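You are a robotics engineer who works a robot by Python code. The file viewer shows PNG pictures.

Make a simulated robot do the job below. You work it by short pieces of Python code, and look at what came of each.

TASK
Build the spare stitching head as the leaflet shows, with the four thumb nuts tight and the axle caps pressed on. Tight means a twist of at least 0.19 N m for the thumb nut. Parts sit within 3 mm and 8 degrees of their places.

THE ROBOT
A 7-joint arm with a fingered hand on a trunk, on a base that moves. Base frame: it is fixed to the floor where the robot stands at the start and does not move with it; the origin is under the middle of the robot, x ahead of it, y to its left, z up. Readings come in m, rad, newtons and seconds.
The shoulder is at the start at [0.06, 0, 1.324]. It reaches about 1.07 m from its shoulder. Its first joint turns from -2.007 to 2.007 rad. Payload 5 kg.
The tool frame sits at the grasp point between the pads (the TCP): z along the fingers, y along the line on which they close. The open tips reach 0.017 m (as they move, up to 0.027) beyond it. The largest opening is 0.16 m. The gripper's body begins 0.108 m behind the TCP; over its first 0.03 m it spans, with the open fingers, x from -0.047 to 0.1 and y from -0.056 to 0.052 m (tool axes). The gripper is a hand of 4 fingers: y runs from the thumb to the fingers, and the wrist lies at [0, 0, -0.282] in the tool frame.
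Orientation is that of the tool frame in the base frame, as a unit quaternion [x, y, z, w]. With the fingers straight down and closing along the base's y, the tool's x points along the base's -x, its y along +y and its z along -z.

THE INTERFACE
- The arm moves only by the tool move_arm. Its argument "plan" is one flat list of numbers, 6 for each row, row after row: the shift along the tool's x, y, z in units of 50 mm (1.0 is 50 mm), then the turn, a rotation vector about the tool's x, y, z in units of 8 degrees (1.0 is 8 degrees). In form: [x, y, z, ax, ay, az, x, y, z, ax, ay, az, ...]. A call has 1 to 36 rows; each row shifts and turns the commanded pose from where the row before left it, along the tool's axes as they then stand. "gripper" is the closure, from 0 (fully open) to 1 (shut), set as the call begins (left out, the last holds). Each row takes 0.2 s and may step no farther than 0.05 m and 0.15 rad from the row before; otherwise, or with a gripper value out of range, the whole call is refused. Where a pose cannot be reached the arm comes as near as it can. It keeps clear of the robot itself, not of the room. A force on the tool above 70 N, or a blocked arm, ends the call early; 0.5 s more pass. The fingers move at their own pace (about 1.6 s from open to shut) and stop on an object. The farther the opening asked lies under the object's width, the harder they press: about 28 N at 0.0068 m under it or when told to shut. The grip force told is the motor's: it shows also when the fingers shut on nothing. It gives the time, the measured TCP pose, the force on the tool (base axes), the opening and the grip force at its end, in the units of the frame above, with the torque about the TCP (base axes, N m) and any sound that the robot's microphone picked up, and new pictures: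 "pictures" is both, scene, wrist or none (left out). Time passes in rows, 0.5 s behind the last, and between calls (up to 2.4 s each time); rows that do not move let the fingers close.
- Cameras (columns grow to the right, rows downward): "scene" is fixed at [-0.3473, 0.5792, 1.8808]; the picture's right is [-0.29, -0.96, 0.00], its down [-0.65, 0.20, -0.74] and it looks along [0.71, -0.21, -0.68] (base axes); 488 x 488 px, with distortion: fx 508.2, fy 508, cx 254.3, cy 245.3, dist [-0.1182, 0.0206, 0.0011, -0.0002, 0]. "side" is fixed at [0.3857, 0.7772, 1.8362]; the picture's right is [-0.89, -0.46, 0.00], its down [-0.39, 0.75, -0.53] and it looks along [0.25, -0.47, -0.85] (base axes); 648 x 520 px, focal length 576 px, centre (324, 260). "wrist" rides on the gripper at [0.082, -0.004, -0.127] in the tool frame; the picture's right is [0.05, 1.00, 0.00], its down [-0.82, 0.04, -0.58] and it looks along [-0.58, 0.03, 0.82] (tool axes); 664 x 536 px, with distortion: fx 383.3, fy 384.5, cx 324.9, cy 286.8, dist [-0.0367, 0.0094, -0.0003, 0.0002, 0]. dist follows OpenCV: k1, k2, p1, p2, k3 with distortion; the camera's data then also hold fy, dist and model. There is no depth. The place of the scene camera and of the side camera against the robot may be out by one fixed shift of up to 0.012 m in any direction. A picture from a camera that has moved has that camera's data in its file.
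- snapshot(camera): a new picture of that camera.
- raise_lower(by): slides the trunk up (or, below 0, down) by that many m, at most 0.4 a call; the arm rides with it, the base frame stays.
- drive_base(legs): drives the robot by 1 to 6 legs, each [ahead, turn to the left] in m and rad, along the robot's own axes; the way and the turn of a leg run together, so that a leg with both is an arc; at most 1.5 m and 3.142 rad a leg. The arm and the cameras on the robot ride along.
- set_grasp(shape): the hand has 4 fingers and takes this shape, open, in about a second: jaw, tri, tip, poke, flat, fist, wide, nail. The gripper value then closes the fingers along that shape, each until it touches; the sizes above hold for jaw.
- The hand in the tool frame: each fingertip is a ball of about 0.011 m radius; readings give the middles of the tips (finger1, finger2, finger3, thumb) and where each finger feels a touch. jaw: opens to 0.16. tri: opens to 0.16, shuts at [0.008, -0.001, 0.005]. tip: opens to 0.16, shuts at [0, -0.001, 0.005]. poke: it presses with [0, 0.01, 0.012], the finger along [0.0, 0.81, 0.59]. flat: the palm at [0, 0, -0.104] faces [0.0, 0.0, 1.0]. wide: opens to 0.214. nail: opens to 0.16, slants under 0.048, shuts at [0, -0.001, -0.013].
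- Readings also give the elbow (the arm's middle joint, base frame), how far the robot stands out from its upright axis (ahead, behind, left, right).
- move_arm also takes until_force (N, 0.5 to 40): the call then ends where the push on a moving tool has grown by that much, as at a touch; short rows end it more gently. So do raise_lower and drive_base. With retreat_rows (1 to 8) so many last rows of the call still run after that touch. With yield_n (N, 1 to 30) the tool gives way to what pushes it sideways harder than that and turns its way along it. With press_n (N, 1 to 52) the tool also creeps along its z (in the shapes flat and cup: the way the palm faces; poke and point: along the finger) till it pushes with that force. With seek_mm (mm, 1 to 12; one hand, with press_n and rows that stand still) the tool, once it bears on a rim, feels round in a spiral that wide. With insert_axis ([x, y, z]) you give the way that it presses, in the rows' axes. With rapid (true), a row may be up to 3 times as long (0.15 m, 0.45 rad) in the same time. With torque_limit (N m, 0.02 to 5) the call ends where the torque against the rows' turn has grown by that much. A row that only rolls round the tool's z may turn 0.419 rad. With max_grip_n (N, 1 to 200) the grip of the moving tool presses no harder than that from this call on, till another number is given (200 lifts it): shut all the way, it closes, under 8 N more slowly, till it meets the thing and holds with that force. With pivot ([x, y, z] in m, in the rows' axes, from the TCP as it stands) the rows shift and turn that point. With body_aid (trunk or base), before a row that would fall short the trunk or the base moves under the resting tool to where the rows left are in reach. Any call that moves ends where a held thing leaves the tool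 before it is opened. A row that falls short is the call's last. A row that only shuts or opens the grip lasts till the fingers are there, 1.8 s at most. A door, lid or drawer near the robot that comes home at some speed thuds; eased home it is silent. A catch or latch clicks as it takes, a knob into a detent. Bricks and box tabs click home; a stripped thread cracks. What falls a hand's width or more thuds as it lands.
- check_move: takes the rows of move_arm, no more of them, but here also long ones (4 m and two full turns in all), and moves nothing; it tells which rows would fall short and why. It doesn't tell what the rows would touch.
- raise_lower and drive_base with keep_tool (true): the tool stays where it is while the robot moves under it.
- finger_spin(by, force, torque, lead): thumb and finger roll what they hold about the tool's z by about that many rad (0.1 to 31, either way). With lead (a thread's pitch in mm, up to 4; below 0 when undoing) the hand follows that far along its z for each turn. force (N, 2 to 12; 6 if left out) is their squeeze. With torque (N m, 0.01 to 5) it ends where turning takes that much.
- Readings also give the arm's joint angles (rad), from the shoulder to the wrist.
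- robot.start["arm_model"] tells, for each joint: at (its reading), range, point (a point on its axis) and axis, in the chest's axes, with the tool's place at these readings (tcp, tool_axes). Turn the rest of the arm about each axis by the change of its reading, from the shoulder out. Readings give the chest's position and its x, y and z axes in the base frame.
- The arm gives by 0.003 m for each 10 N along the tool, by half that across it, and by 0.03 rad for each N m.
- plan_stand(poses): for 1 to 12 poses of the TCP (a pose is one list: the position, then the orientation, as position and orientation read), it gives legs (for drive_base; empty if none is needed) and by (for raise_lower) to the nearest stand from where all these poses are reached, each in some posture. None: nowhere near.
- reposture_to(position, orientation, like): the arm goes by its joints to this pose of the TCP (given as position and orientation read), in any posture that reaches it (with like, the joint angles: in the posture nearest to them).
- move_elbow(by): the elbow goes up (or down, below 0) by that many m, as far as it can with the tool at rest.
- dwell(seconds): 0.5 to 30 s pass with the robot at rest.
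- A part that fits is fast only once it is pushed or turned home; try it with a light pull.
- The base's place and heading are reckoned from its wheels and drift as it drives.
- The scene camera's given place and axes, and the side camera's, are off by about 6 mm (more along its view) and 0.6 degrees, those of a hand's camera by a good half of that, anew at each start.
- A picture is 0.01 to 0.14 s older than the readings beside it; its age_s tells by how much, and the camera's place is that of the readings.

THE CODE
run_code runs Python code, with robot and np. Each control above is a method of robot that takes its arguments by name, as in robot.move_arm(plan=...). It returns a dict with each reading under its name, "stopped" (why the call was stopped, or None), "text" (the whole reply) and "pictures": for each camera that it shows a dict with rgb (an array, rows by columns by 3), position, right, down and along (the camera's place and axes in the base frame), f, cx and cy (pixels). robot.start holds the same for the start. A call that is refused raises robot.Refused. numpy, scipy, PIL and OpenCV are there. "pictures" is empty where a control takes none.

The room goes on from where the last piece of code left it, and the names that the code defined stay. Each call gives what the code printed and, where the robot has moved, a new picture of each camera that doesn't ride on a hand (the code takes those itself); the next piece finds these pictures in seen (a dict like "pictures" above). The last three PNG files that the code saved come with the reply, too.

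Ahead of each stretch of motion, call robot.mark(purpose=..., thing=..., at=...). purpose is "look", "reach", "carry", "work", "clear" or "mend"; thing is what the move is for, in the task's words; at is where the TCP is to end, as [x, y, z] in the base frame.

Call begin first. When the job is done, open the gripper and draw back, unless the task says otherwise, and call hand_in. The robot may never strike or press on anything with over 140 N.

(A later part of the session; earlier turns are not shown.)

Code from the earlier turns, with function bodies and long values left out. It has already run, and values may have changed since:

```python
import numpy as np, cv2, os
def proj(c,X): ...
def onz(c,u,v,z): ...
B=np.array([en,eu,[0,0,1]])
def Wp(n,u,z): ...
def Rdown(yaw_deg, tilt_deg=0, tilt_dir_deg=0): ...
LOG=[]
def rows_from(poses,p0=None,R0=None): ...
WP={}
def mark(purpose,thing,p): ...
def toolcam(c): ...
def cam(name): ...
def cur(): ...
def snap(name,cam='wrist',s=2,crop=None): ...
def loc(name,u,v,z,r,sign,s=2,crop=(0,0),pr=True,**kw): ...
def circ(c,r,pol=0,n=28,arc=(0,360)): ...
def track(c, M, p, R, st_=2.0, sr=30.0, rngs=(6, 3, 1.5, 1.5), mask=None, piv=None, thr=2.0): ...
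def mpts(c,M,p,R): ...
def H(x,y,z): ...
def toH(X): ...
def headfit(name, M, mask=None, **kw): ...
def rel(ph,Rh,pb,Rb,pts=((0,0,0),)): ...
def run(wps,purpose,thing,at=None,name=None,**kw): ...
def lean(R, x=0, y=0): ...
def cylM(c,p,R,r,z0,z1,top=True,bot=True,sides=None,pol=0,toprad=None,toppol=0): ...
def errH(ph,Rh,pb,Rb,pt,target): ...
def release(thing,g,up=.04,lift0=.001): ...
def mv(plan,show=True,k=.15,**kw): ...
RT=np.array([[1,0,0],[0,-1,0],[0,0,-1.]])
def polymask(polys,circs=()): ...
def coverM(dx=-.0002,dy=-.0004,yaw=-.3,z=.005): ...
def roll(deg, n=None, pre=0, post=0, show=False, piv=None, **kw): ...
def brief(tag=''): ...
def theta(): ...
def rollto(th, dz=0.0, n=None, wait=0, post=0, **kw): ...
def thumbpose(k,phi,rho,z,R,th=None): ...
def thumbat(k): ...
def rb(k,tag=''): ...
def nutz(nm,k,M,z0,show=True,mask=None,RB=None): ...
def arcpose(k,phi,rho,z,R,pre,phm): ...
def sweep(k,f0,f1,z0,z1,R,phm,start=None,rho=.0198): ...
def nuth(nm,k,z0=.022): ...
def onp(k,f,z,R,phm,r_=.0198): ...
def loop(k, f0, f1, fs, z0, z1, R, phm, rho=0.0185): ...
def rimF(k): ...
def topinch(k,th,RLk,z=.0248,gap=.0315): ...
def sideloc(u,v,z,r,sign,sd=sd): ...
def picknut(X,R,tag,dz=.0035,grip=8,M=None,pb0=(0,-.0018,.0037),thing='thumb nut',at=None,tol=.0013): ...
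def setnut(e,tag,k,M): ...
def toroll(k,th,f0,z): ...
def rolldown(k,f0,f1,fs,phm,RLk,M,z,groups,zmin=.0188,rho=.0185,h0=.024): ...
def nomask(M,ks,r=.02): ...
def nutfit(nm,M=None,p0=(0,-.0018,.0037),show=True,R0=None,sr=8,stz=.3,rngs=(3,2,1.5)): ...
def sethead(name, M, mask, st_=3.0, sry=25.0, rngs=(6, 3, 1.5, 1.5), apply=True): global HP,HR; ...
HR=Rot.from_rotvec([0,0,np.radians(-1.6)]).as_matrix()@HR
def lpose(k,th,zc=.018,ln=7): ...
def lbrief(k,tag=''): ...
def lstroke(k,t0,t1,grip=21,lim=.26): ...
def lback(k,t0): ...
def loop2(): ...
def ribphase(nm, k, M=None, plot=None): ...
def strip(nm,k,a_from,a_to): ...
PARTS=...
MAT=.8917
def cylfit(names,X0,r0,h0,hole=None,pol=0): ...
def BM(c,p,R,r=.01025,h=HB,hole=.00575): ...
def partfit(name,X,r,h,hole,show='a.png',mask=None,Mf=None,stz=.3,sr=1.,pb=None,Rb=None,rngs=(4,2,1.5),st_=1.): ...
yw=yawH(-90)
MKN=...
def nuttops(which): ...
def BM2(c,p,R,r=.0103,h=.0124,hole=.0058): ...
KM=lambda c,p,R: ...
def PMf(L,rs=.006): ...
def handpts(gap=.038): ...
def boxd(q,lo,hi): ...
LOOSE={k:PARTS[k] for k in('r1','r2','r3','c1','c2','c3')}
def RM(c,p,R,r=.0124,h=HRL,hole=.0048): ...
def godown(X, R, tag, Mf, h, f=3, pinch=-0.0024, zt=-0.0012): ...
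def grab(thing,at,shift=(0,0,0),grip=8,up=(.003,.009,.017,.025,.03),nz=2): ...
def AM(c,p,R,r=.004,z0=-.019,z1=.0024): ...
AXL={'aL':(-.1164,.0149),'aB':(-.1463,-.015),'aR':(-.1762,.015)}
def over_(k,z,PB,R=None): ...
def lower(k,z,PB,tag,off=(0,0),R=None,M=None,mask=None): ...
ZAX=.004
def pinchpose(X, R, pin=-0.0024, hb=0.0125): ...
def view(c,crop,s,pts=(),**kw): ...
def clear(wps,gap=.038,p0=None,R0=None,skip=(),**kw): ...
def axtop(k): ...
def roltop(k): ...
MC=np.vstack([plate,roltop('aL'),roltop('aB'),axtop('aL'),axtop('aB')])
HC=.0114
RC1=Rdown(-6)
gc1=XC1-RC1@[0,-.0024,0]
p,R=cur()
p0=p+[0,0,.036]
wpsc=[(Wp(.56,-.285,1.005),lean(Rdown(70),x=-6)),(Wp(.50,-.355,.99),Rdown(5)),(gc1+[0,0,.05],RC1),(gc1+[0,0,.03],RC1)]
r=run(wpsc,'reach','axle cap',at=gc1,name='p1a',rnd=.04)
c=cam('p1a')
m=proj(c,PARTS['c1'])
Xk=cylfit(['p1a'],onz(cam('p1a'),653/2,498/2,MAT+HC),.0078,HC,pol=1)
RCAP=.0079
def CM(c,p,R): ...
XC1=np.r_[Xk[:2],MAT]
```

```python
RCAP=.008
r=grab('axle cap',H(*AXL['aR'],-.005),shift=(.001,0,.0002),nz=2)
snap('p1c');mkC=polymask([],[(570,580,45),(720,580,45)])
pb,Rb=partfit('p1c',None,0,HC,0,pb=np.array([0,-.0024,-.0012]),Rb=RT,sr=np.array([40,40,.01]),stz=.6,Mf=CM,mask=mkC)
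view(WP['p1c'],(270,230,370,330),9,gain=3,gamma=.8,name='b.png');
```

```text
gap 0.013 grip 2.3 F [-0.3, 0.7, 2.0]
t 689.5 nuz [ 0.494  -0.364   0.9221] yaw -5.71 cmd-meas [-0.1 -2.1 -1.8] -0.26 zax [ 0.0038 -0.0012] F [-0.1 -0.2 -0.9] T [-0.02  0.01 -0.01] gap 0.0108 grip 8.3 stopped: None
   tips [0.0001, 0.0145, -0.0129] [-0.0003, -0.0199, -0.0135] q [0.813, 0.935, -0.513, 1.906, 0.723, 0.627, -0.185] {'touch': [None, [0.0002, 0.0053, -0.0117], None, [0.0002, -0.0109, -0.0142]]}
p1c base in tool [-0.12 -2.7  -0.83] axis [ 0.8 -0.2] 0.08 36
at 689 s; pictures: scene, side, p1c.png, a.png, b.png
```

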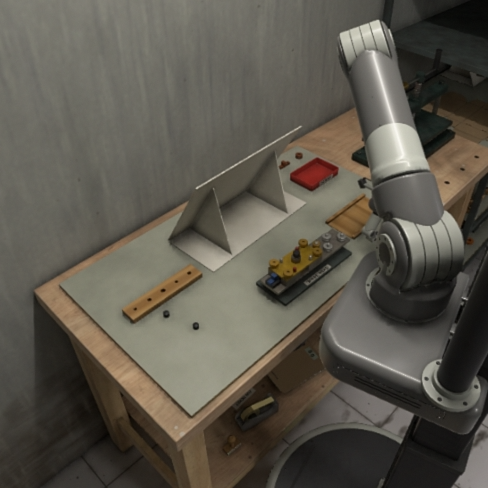

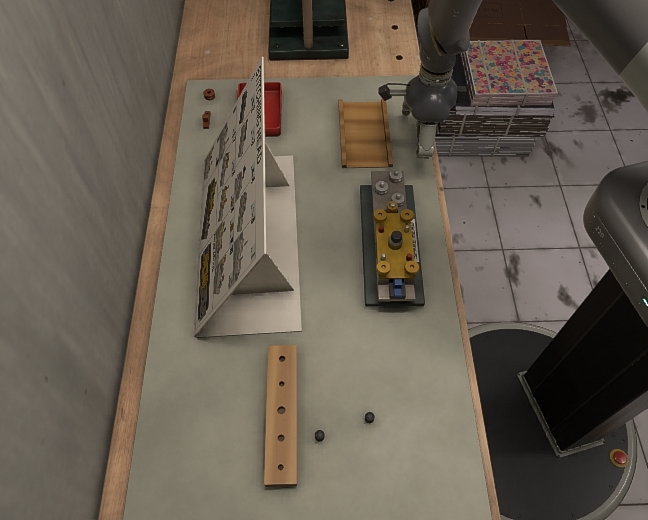

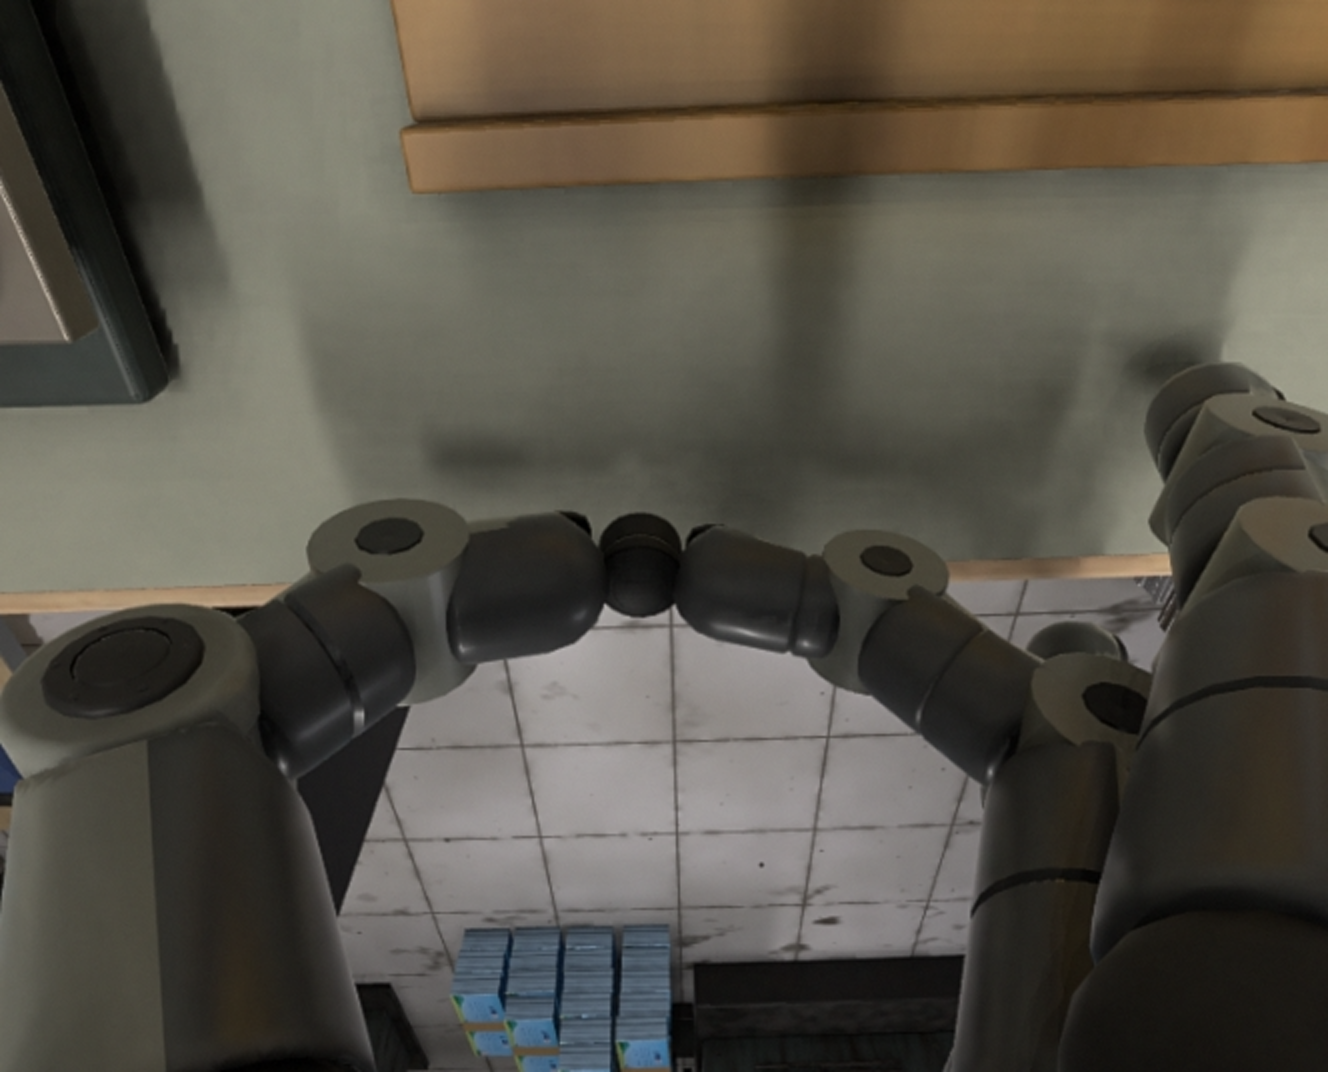

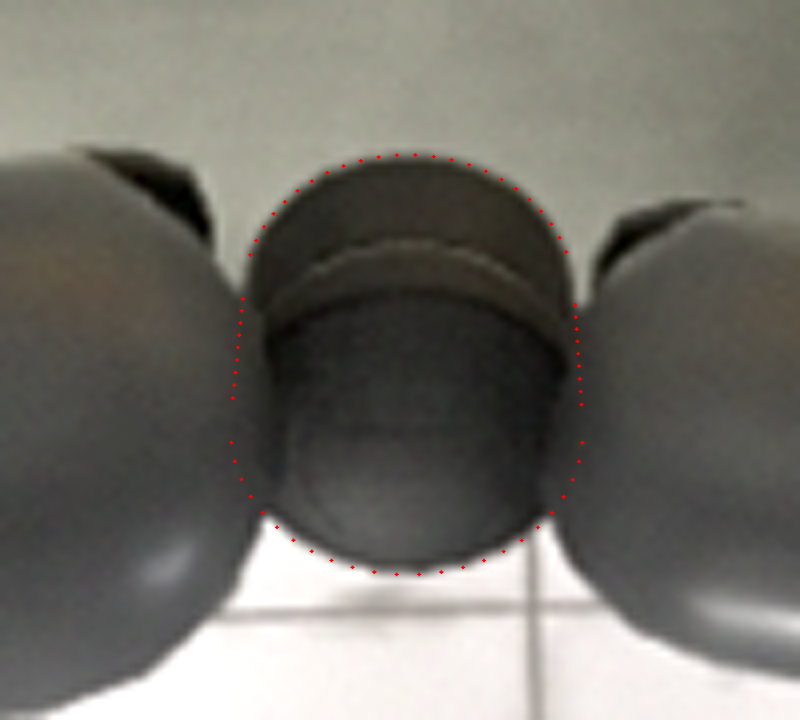

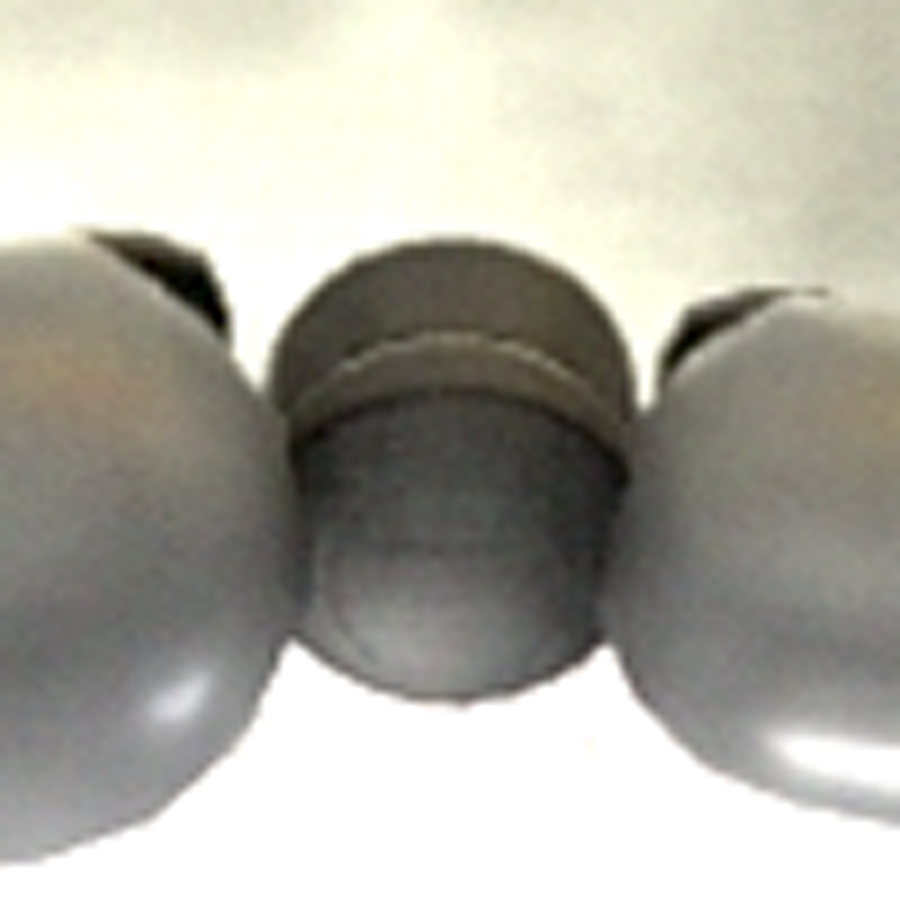

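```python
PBc=pb.copy();LOOSE.pop('c1',None);Rp=Rdown(yw)
tp=over_('aR',.028,PBc);p,R=cur()
wps=[(p+[0,0,.03],R),(Wp(.505,-.35,.995),Rdown(10)),(tp+Wp(-.008,-.015,.02),Rdown(76)),(tp+[0,0,.006],Rp),(tp,Rp)]
clear(wps,gap=.012,rnd=.04)
r=run(wps,'carry','axle cap',at=over_('aR',-.004,PBc),name='p1d',rnd=.04)
MD=np.vstack([MC,roltop('aR')])
MKC=MKN|polymask([[(440,520),(600,505),(700,520),(830,550),(830,660),(440,670)]])
tc,ph,Rh=headfit('p1d',MC,MKC,rngs=(6,3,1.5,1.5),st_=2.,sr=np.array([4,4,6.]))
pb,Rb=partfit('p1d',None,0,HC,0,pb=PBc,Rb=RT,sr=np.array([15,15,.01]),stz=.3,Mf=CM,mask=mkC,show=None)
rel(ph,Rh,pb,Rb)
view(WP['p1d'],(240,40,460,330),4,[(mpts(tc,np.vstack([MD,axtop('aR')]),ph,Rh),(255,0,0))],gain=1.8,gamma=.8,name='a.png');
```

```text
{'rack': 27, 'axles': 19}
t 692.8 nuz [ 0.5642 -0.2611  0.9812] yaw 87.98 cmd-meas [-0.3  1.3 -0.7] 0.11 zax [-0.0015 -0.0054] F [ 0.1 -0.2  0.2] T [-0.01 -0.04  0.01] gap 0.0108 grip 7.7 stopped: None
   tips [0.0001, 0.0145, -0.0129] [-0.0003, -0.0199, -0.0135] q [0.803, 0.674, -0.209, 2.058, 0.171, 0.503, -1.086] {'touch': [None, [0.0005, 0.0059, -0.0122], None, [0.0001, -0.0096, -0.0136]]}
head {'n': 188, 'med': 0.48, 'd': array([-1.3, -0.5, -0.2, -1.2, -3.2,  7.3]), 'sd': array([0.21, 0.2 , 0.36, 3.53, 3.48, 1.92])} tool [ 0.5647 -0.2594  0.9808] yaw 88.38 cmd-true [-0.7 -0.6 -0.1] -0.31
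p1d base in tool [-0.1  -2.7  -0.72] axis [ 0.1 -0. ] 0.1 36
in head: rot [0.06 0.34 0.28] [array([-175.86,   14.18,   28.14])]
at 693 s; pictures: scene, side, p1d.png, a.png
```

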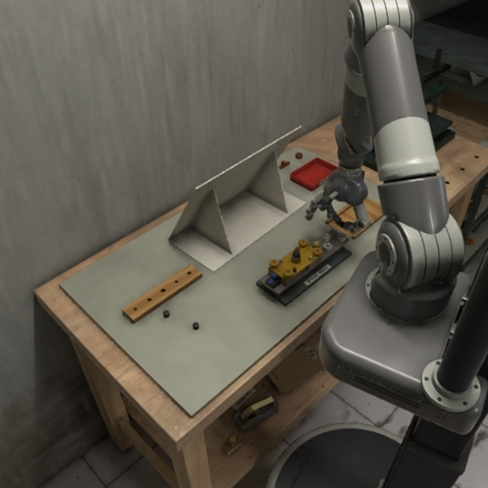

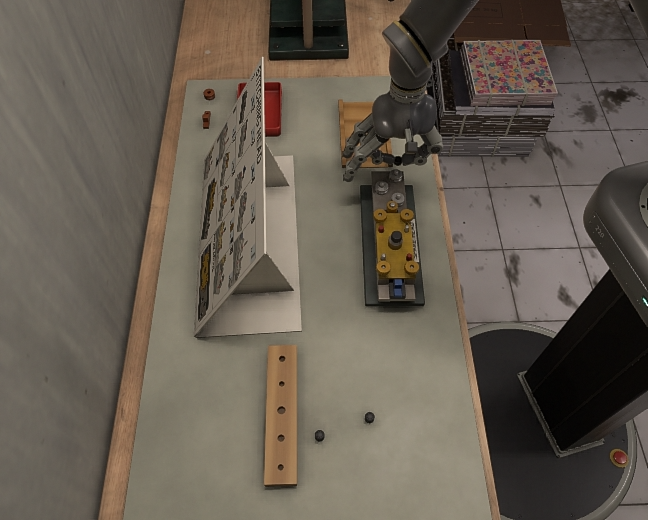

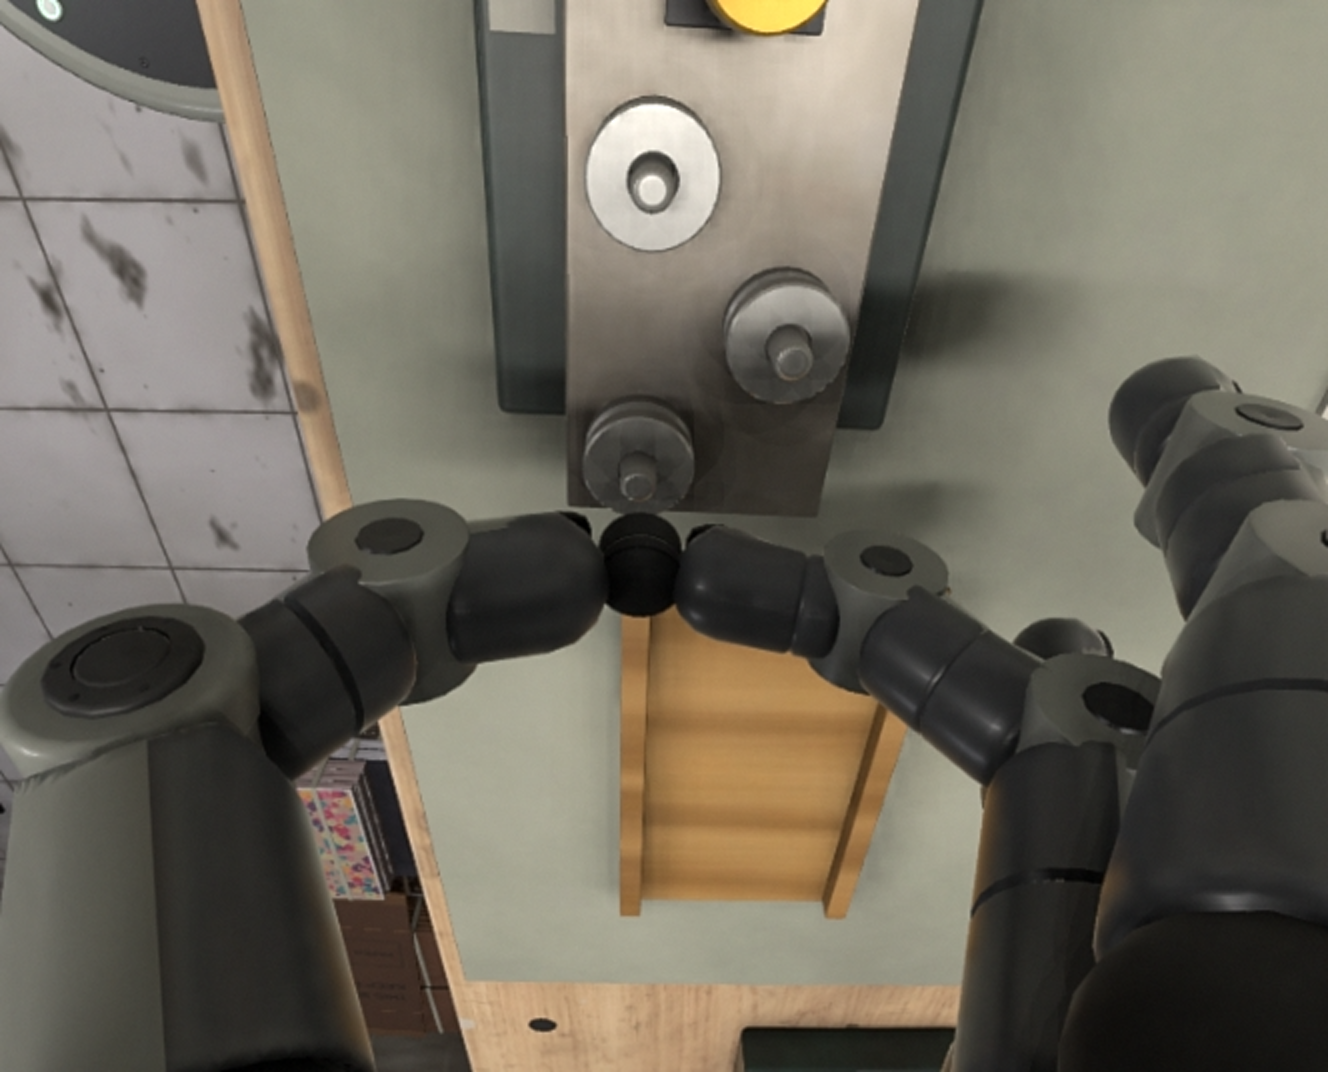

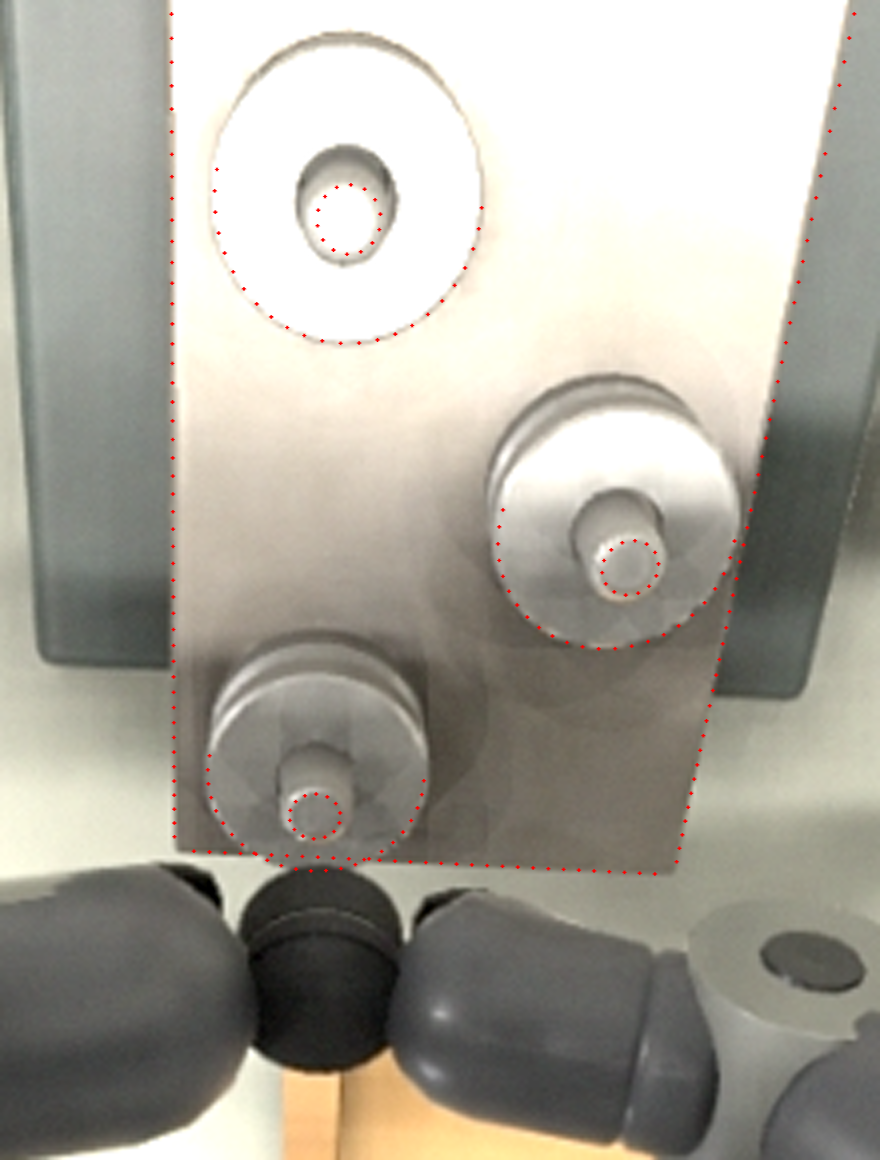

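```python
c=cam('p1d')
for k_,(u,v) in(('aL',(652,187)),('aB',(793,360)),('aR',(638,487))):
    X_=loc('p1d',u,v,H(0,0,ZAX)[2],.0028,0,pr=False);print(k_,np.round(toH(X_)*1000,2))
ME=np.vstack([MC,circ((*AXL['aR'],-.005),.0121,0,14,(-70,70))])
tc,ph,Rh=lower('aR',.0066,PBc,'p1e',off=(-.0006,-.0008),M=MC,mask=MKC)
pb,Rb=partfit('p1e',None,0,HC,0,pb=PBc,Rb=RT,sr=np.array([15,15,.01]),stz=.3,Mf=CM,mask=mkC,show=None)
rel(ph,Rh,pb,Rb);print('err',errH(ph,Rh,pb,Rb,(0,0,0),(*AXL['aR'],ZAX))*1000)
view(WP['p1e'],(240,40,480,330),4,[(mpts(tc,np.vstack([ME,axtop('aR')]),ph,Rh),(255,0,0))],gain=1.8,gamma=.8,name='a.png');
```

```text
aL [-116.51   15.25    4.  ]
aB [-146.28  -14.75    4.  ]
aR [-176.49   14.68    4.  ]
t 694.5 nuz [ 0.5624 -0.2613  0.9592] yaw 87.83 cmd-meas [ 0.8  0.8 -0.1] 0.27 zax [-0.0025 -0.0037] F [-0.2 -0.1  0.2] T [ 0.04  0.02 -0.02] gap 0.0108 grip 8.4 stopped: None
   tips [0.0001, 0.0145, -0.0129] [-0.0003, -0.0199, -0.0135] q [0.824, 0.723, -0.185, 2.051, 0.195, 0.454, -1.086] {'touch': [None, [-0.0001, 0.0057, -0.0116], None, [-0.0002, -0.0104, -0.0139]]}
head {'n': 167, 'med': 0.52, 'd': array([-0.9, -0.7,  1.1, -1. , -1.3,  4.8]), 'sd': array([0.17, 0.17, 0.37, 3.46, 3.81, 2.33])} tool [ 0.5631 -0.2594  0.9602] yaw 88.08 cmd-true [ 0.1 -1.2 -1. ] -0.01
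p1e base in tool [-0.04 -2.68 -0.73] axis [ 0.1 -0. ] 0.1 36
in head: rot [ 0.09  0.37 -0.01] [array([-175.82,   15.74,    7.56])]
err [-0.3834 -0.7432 -3.5601]
at 695 s; pictures: scene, side, a.png
```

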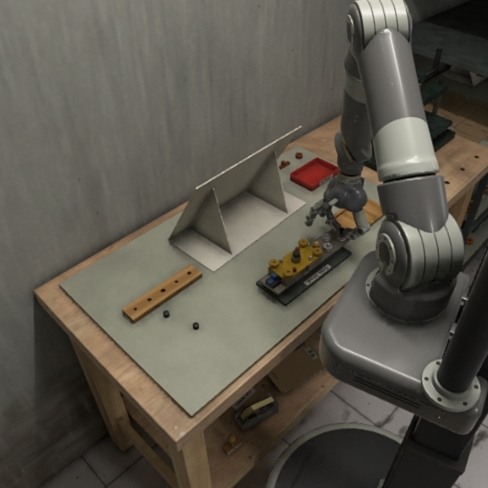

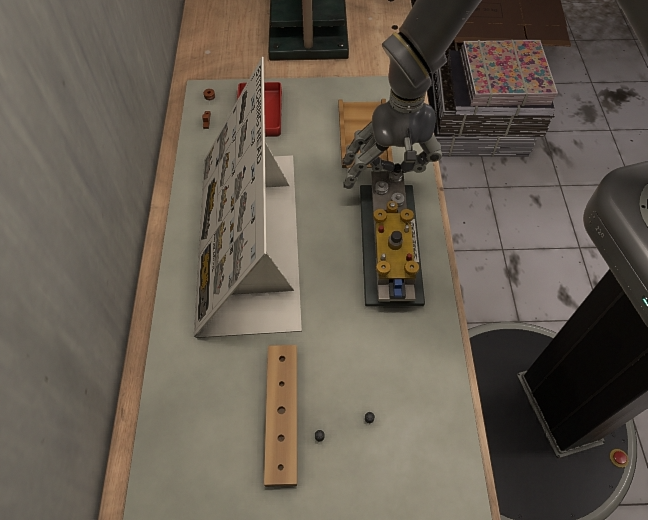

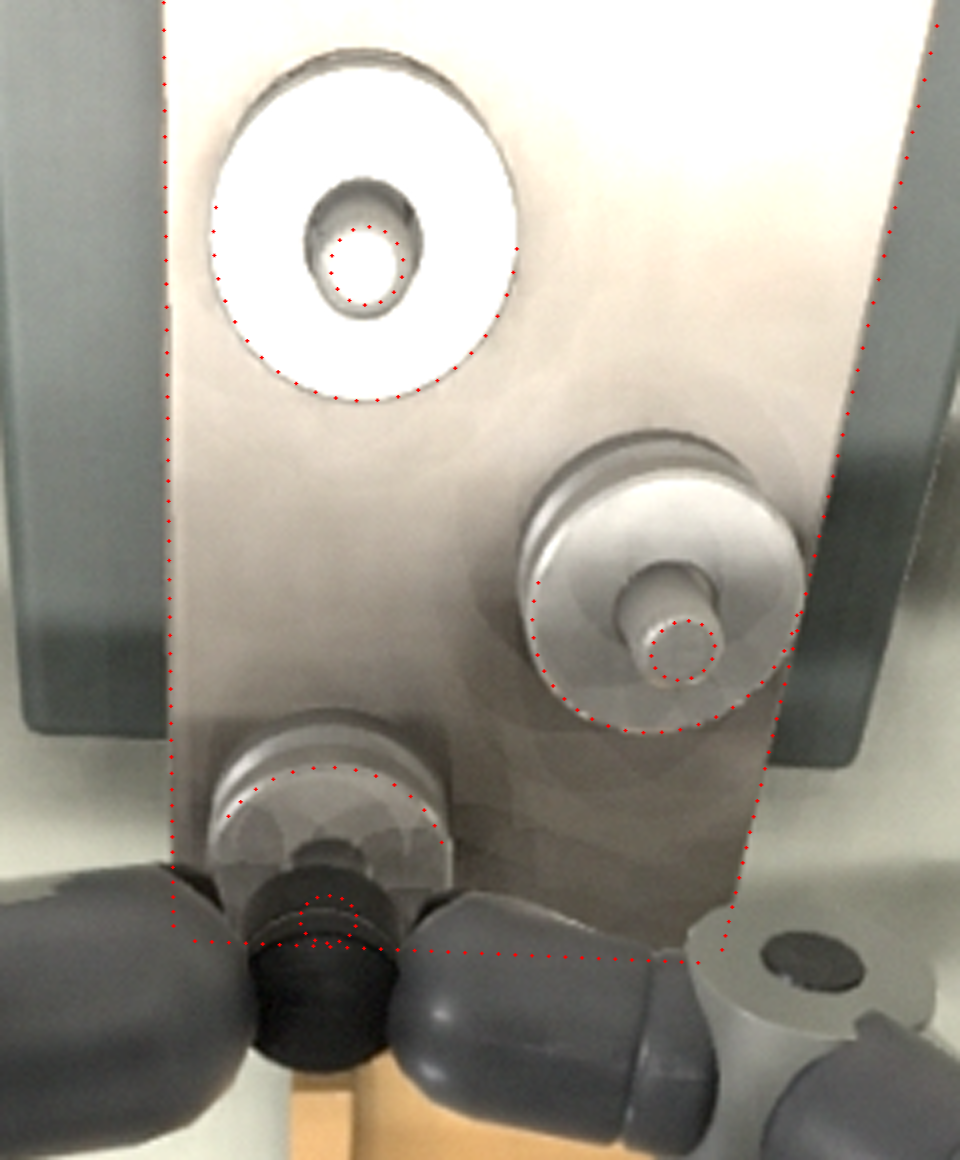

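```python
def capstate(tag,k,M=None,show='a.png'):
    snap(tag,s=0);tc,ph,Rh=headfit(tag,MC if M is None else M,MKC,rngs=(5,3,1.5,1.5),st_=np.array([2,2,.5]),sr=np.array([4,4,6.]))
    best=None
    for dz in(-.003,-.0015,0,.0015,.003):
        tcam=toolcam(WP[tag]);p_=PBc+[0,0,dz];M_=CM(tcam,p_,RT);M_[:,9]=0
        p2,R2_,i=track(tcam,M_,p_,RT,st_=np.array([1,1,.3]),sr=np.array([20,20,.01]),rngs=(2,1.5,1.5),mask=mkC)
        sc=i['med']+.1*abs(p2[0]-PBc[0])*1000-.01*i['n']
        if best is None or sc<best[0]: best=(sc,p2,R2_,i,M_)
    _,pb,Rb,i,M_=best;print('cap in tool',np.round(pb*1000,2),i['med'],i['n']);rel(ph,Rh,pb,Rb)
    print([l for l in LOG[-1].split('\n') if any(w in l for w in('sound','hear','click','touch'))])
    c=cam(tag);pz=H(*AXL[k],-.004)
    return view(WP[tag],(275,225,365,325),9,[(mpts(c,CM(c,pz,HR),pz,HR),(0,255,0)),(mpts(tcam,M_,pb,Rb),(255,0,0))],gain=3,gamma=.8,name=show)
p,R=cur();p1=p+HR@[-.0001,-.0007,0]
r=mv(rows_from([(p1-[0,0,z],R) for z in(.0005,.0015,.003,.0045,.006,.0075,.009,.0105,.012)]),until_force=4,k=.3)
capstate('p1f','aR');
```

```text
t 696.7 nuz [ 0.5638 -0.2618  0.9495] yaw 87.83 cmd-meas [ 0.1  1.  -2.3] 0.24 zax [ 0.0002 -0.0045] F [ 0.6 -0.1  3. ] T [ 0.02  0.02 -0.01] gap 0.0087 grip 7.8 stopped: None
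   tips [0.0, 0.0122, -0.0124] [0.0004, -0.019, -0.0141] q [0.834, 0.75, -0.175, 2.039, 0.206, 0.433, -1.086] {'touch': [None, [0.0006, 0.006, -0.006], None, [-0.0005, -0.0098, -0.0077]]}
head {'n': 161, 'med': 0.57, 'd': array([-1.3, -0.1,  0.2, -0.4, -1.5,  2.1]), 'sd': array([0.18, 0.15, 0.27, 3.15, 3.74, 2.61])} tool [ 0.5635 -0.2599  0.9492] yaw 87.94 cmd-true [ 0.3 -1.1 -1.3] 0.06
cap in tool [-0.43 -2.81 -0.82] 0.09 35
in head: rot [ 0.13  0.26 -0.16] [array([-176.68,   15.42,   -3.39])]
['touch: [-, [0.0006, 0.006, -0.006], -, [-0.0005, -0.0098, -0.0077]]']
at 697 s; pictures: scene, side, a.png
```

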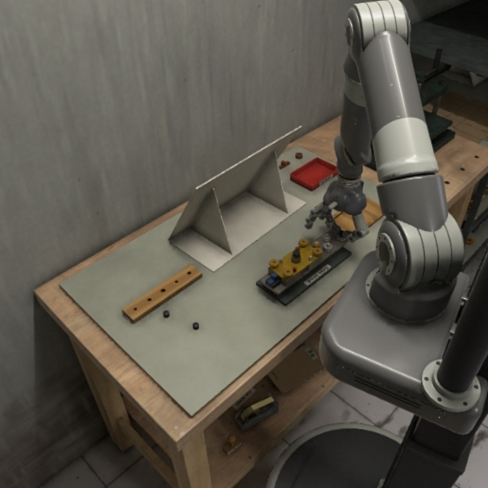

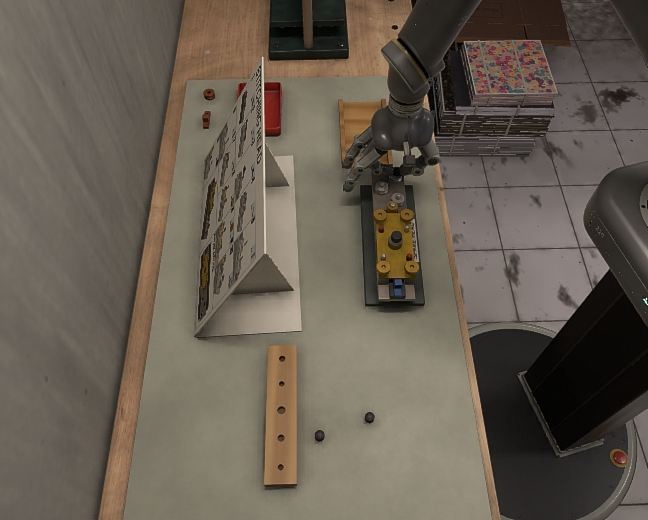

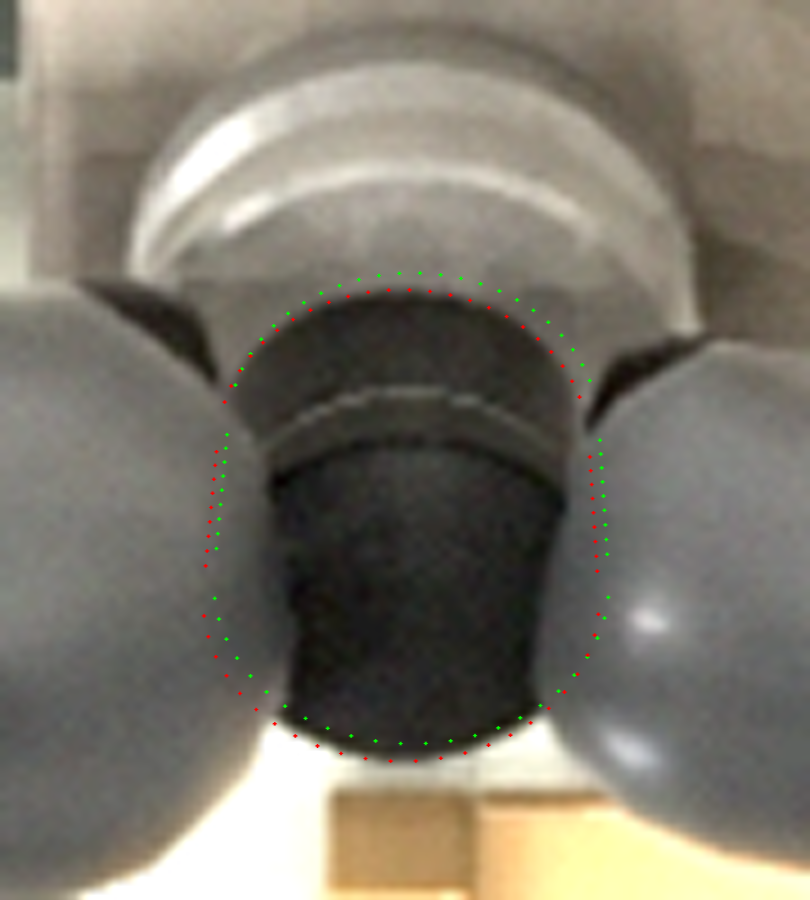

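```python
p,R=cur();mark('work','axle cap',p-[0,0,.001])
r=mv([0]*12+rows_from([(p-[0,0,z],R) for z in(.001,.002,.003,.004,.005,.006)]),until_force=16,max_grip_n=20,gripper=1,k=.3)
print(r['text'])
capstate('p1g','aR');
```

```text
t 698.5 nuz [ 0.565  -0.2628  0.9462] yaw 87.73 cmd-meas [-1.1  1.7 -4.3] 0.27 zax [ 0.0084 -0.0068] F [ 0.3 -0.3 14. ] T [ 0.03 -0.2  -0.01] gap 0.0092 grip 19.7 stopped: None
   tips [0.0003, 0.0113, -0.0127] [0.0002, -0.0176, -0.0147] q [0.845, 0.756, -0.164, 2.039, 0.213, 0.419, -1.087] {'touch': [None, [0.0013, 0.005, -0.005], None, [0.0008, -0.0101, -0.0139]], 'heard': 'snap'}
clock: 698.5
position: [0.6211, 0.0495, 0.9462]
orientation: [0.521, 0.854, 0.002, 0.005]
ft_force: [0.4, -0.1, 14.0]
ft_torque: [0.12, -0.16, -0.01]
finger_gap: 0.0092
gripper_force: 19.7
shape: nail
fingertips: [[0.0295, 0.0942, 0.0038], [0.0003, 0.0113, -0.0127], [-0.0292, 0.0963, 0.0032], [0.0002, -0.0176, -0.0147]]
touch: [-, [0.0013, 0.005, -0.005], -, [0.0008, -0.0101, -0.0139]]
joint angles: [0.845, 0.756, -0.164, 2.039, 0.213, 0.419, -1.087]
elbow: [0.4557, 0.1263, 1.5797]
joints allow a turn about the tool's z of: [5.236, -2.967]
trunk travel left (down, up): [-0.933, 0.057]
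robot x, y, heading: [0.1211, 0.1146, 0.758]
stands out: [0.431, 0.302, 0.345, 0.461]
chest position: [0.1208, 0.1156, 1.325]
chest axes: [[0.7258, 0.6879, 0.0003], [-0.6879, 0.7258, -0.0003], [-0.0005, 0.0, 1.0]]
heard: snap
head {'n': 159, 'med': 0.51, 'd': array([-0.9,  0.2, -0.1, -1.3, -1.7,  4.9]), 'sd': array([0.13, 0.14, 0.27, 3.25, 3.65, 2.35])} tool [ 0.5649 -0.2609  0.9457] yaw 88.26 cmd-true [-0.7 -0.6 -2.6] -0.34
cap in tool [-0.41 -3.22 -2.34] 0.1 35
in head: rot [-0.33  0.2   0.16] [array([-177.64,   14.44,   -5.33])]
['touch: [-, [0.0013, 0.005, -0.005], -, [0.0008, -0.0101, -0.0139]]', 'heard: snap']
at 699 s; pictures: scene, side, a.png
```

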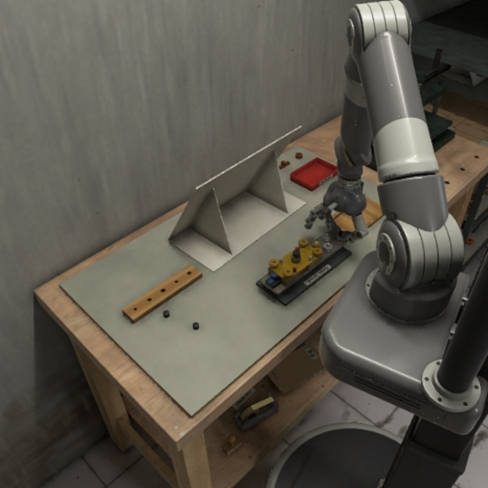

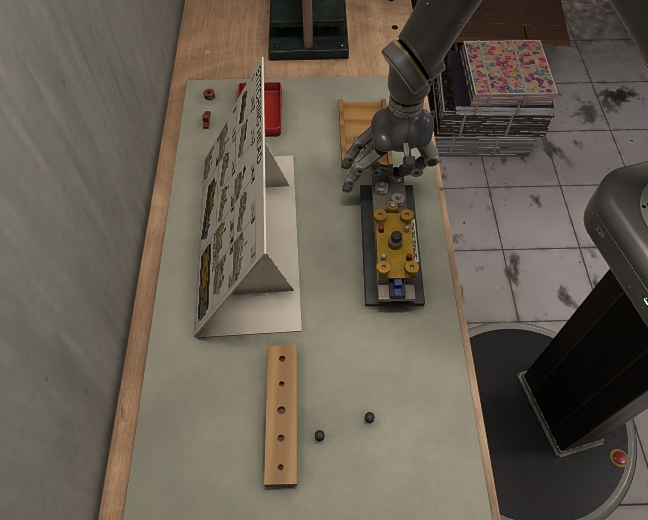

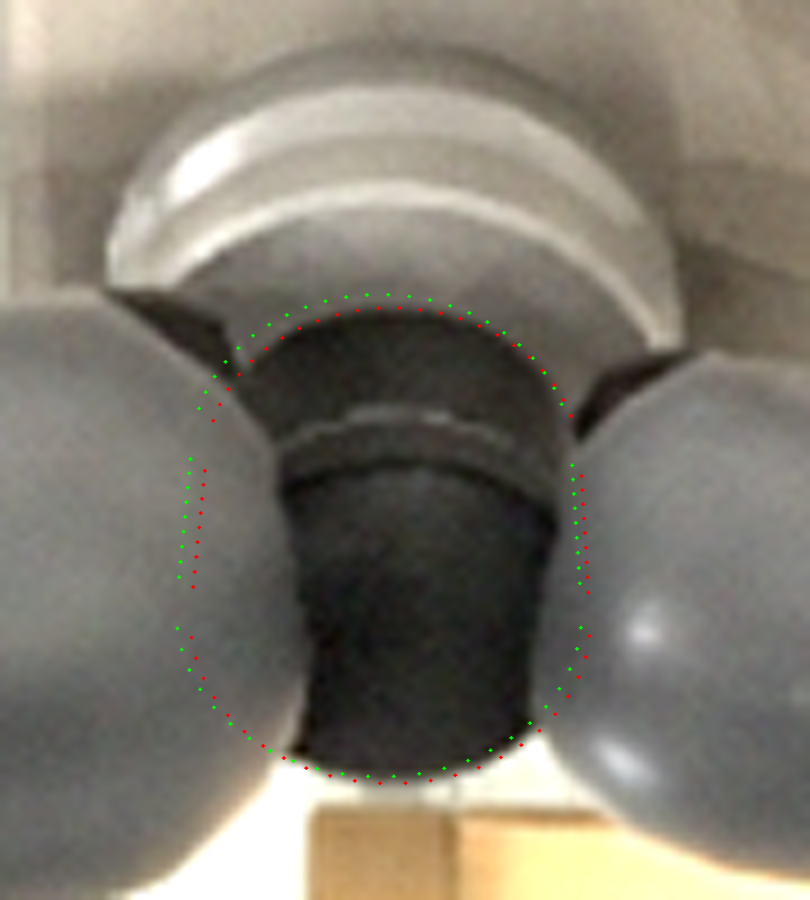

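```python
p,R=cur()
r=mv(rows_from([(p+[0,0,z],R) for z in(.002,.004,.006,.0075,.009,.010)]),until_force=18,k=0)
capstate('p1h','aR');
```

```text
t 700.1 nuz [ 0.5638 -0.2619  0.9513] yaw 87.83 cmd-meas [0.3 0.3 1.9] 0.09 zax [ 0.0002 -0.0045] F [ 0.2 -1.3  0. ] T [-0.03  0.04 -0.01] gap 0.0064 grip 20.0 stopped: None
   tips [0.0001, 0.0119, -0.0122] [0.0002, -0.0176, -0.0147] q [0.834, 0.742, -0.175, 2.044, 0.202, 0.436, -1.084] {'touch': [None, [-0.0005, 0.006, -0.0096], None, [0.0, -0.0091, -0.0115]], 'heard': 'pop'}
head {'n': 161, 'med': 0.6, 'd': array([-0.4, -1.1,  0. , -1.5, -1.5,  4.4]), 'sd': array([0.13, 0.15, 0.29, 3.33, 3.74, 2.52])} tool [ 0.5645 -0.2606  0.9513] yaw 88.14 cmd-true [-0.3 -1.   1.9] -0.22
cap in tool [-0.63 -2.87 -0.85] 0.11 34
in head: rot [0.09 0.16 0.04] [array([-177.52,   14.51,   -1.24])]
['touch: [-, [-0.0005, 0.006, -0.0096], -, [0.0, -0.0091, -0.0115]]', 'heard: pop']
at 700 s; pictures: scene, side, a.png
```

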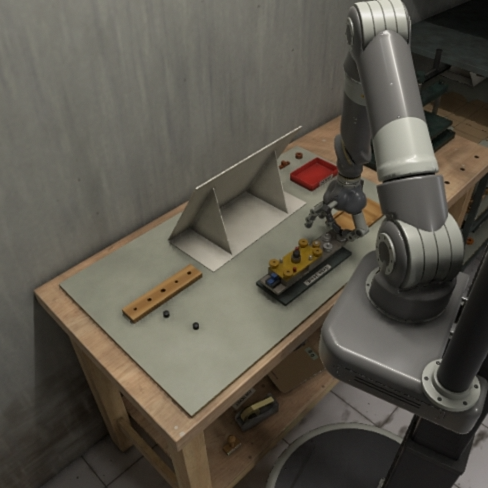

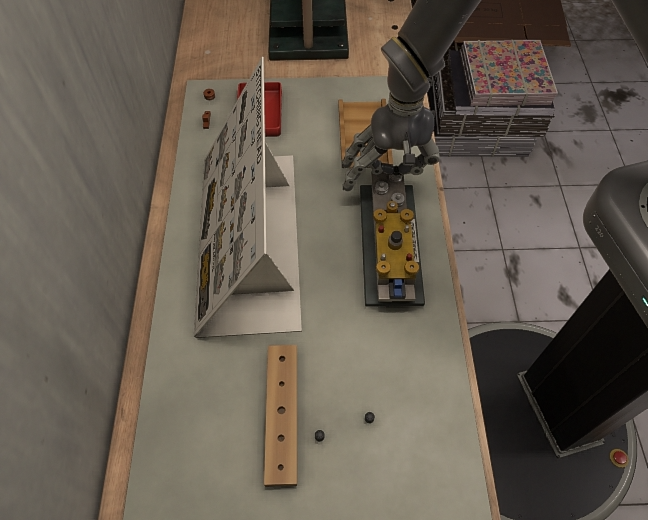

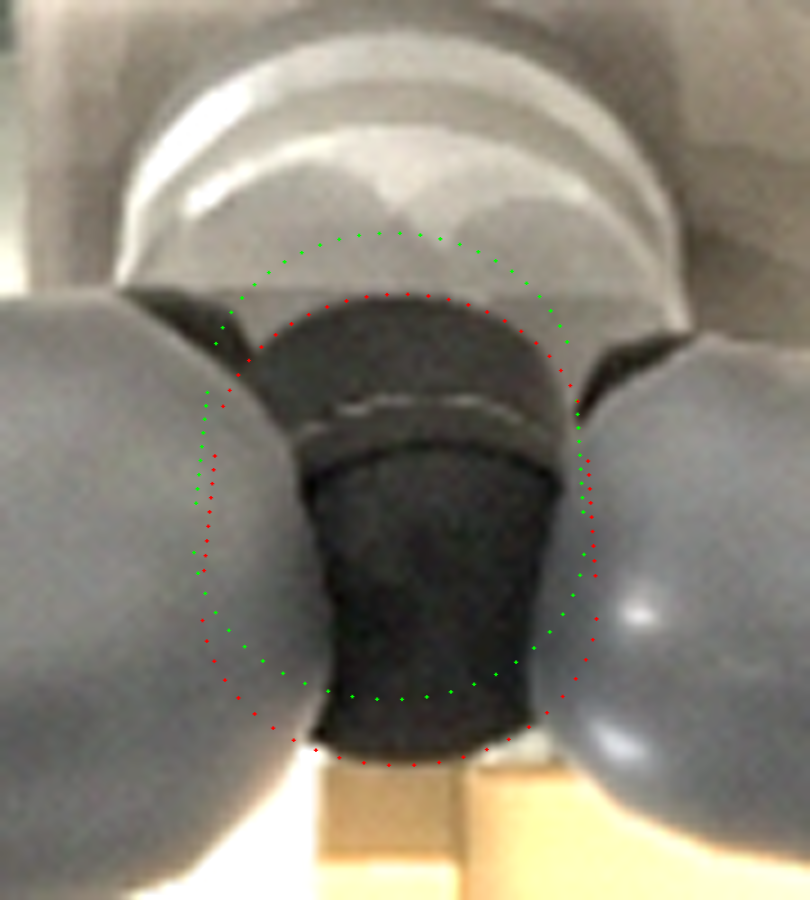

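```python
p,R=cur();mark('mend','axle cap',p+[0,0,.01])
r=mv(rows_from([(p+[0,0,z],R) for z in(.001,.004,.007,.009,.010)]),gripper=1,max_grip_n=9,k=.2)
snap('p1i',s=0);tc,ph,Rh=headfit('p1i',MC,MKC,rngs=(5,3,1.5,1.5),st_=np.array([2,2,.5]),sr=np.array([4,4,6.]))
def CM2(c,p,R):
    o=R.T@(np.array(c['position'])-p);a=np.degrees(np.arctan2(o[1],o[0]))
    return np.vstack([cylM(c,p,R,RCAP,0,HC,sides=(.001,.004),pol=1),circ((0,0,HC),RCAP,0,12,(a-40,a+40))])
pb,Rb=partfit('p1i',None,0,HC,0,pb=PBc,Rb=RT,sr=np.array([80,80,.01]),stz=.8,Mf=CM2,mask=mkC,show=None)
rel(ph,Rh,pb,Rb)
view(WP['p1i'],(275,225,365,325),9,[(mpts(tc,CM2(tc,pb,Rb),pb,Rb),(255,0,0))],gain=3,gamma=.8,name='a.png');
view(WP['p1e'],(275,225,365,325),9,gain=3,gamma=.8,name='b.png');print(r['text'])
```

```text
t 701.5 nuz [ 0.5647 -0.2608  0.9608] yaw 87.83 cmd-meas [-0.5 -0.8  2.4] 0.09 zax [-0.0025 -0.0037] F [-0.3 -0.4  0. ] T [-0.01 -0.02 -0.01] gap 0.0068 grip 9.2 stopped: None
   tips [0.0001, 0.0119, -0.0122] [0.0001, -0.0177, -0.0145] q [0.813, 0.719, -0.197, 2.049, 0.208, 0.461, -1.098] {'touch': [None, [-0.0003, 0.0053, -0.0116], None, [0.0001, -0.0099, -0.013]]}
head {'n': 164, 'med': 0.56, 'd': array([-0.2, -0.6,  0.2, -1.9, -1.9,  3.3]), 'sd': array([0.15, 0.16, 0.31, 3.31, 3.78, 2.25])} tool [ 0.5643 -0.2599  0.9608] yaw 88.19 cmd-true [ 0.  -1.5  1.9] -0.29
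p1i base in tool [-0.43 -3.23 -0.53] axis [1.3 5. ] 0.08 46
in head: rot [5.22 1.53 0.1 ] [array([-176.72,   15.12,    7.96])]
clock: 701.5
position: [0.6199, 0.0511, 0.9608]
orientation: [0.52, 0.854, -0.002, 0.001]
ft_force: [-0.1, -0.5, 0.0]
ft_torque: [0.0, -0.02, -0.01]
finger_gap: 0.0068
gripper_force: 9.2
shape: nail
fingertips: [[0.0295, 0.0942, 0.0038], [0.0001, 0.0119, -0.0122], [-0.0298, 0.0943, 0.0044], [0.0001, -0.0177, -0.0145]]
touch: [-, [-0.0003, 0.0053, -0.0116], -, [0.0001, -0.0099, -0.013]]
joint angles: [0.813, 0.719, -0.197, 2.049, 0.208, 0.461, -1.098]
elbow: [0.4508, 0.1344, 1.5877]
joints allow a turn about the tool's z of: [5.236, -2.967]
trunk travel left (down, up): [-0.933, 0.057]
robot x, y, heading: [0.1211, 0.1146, 0.758]
stands out: [0.431, 0.302, 0.345, 0.46]
chest position: [0.1216, 0.1164, 1.3241]
chest axes: [[0.7258, 0.688, -0.0001], [-0.688, 0.7258, 0.0001], [0.0001, 0.0, 1.0]]
at 702 s; pictures: scene, side, a.png, b.png
```

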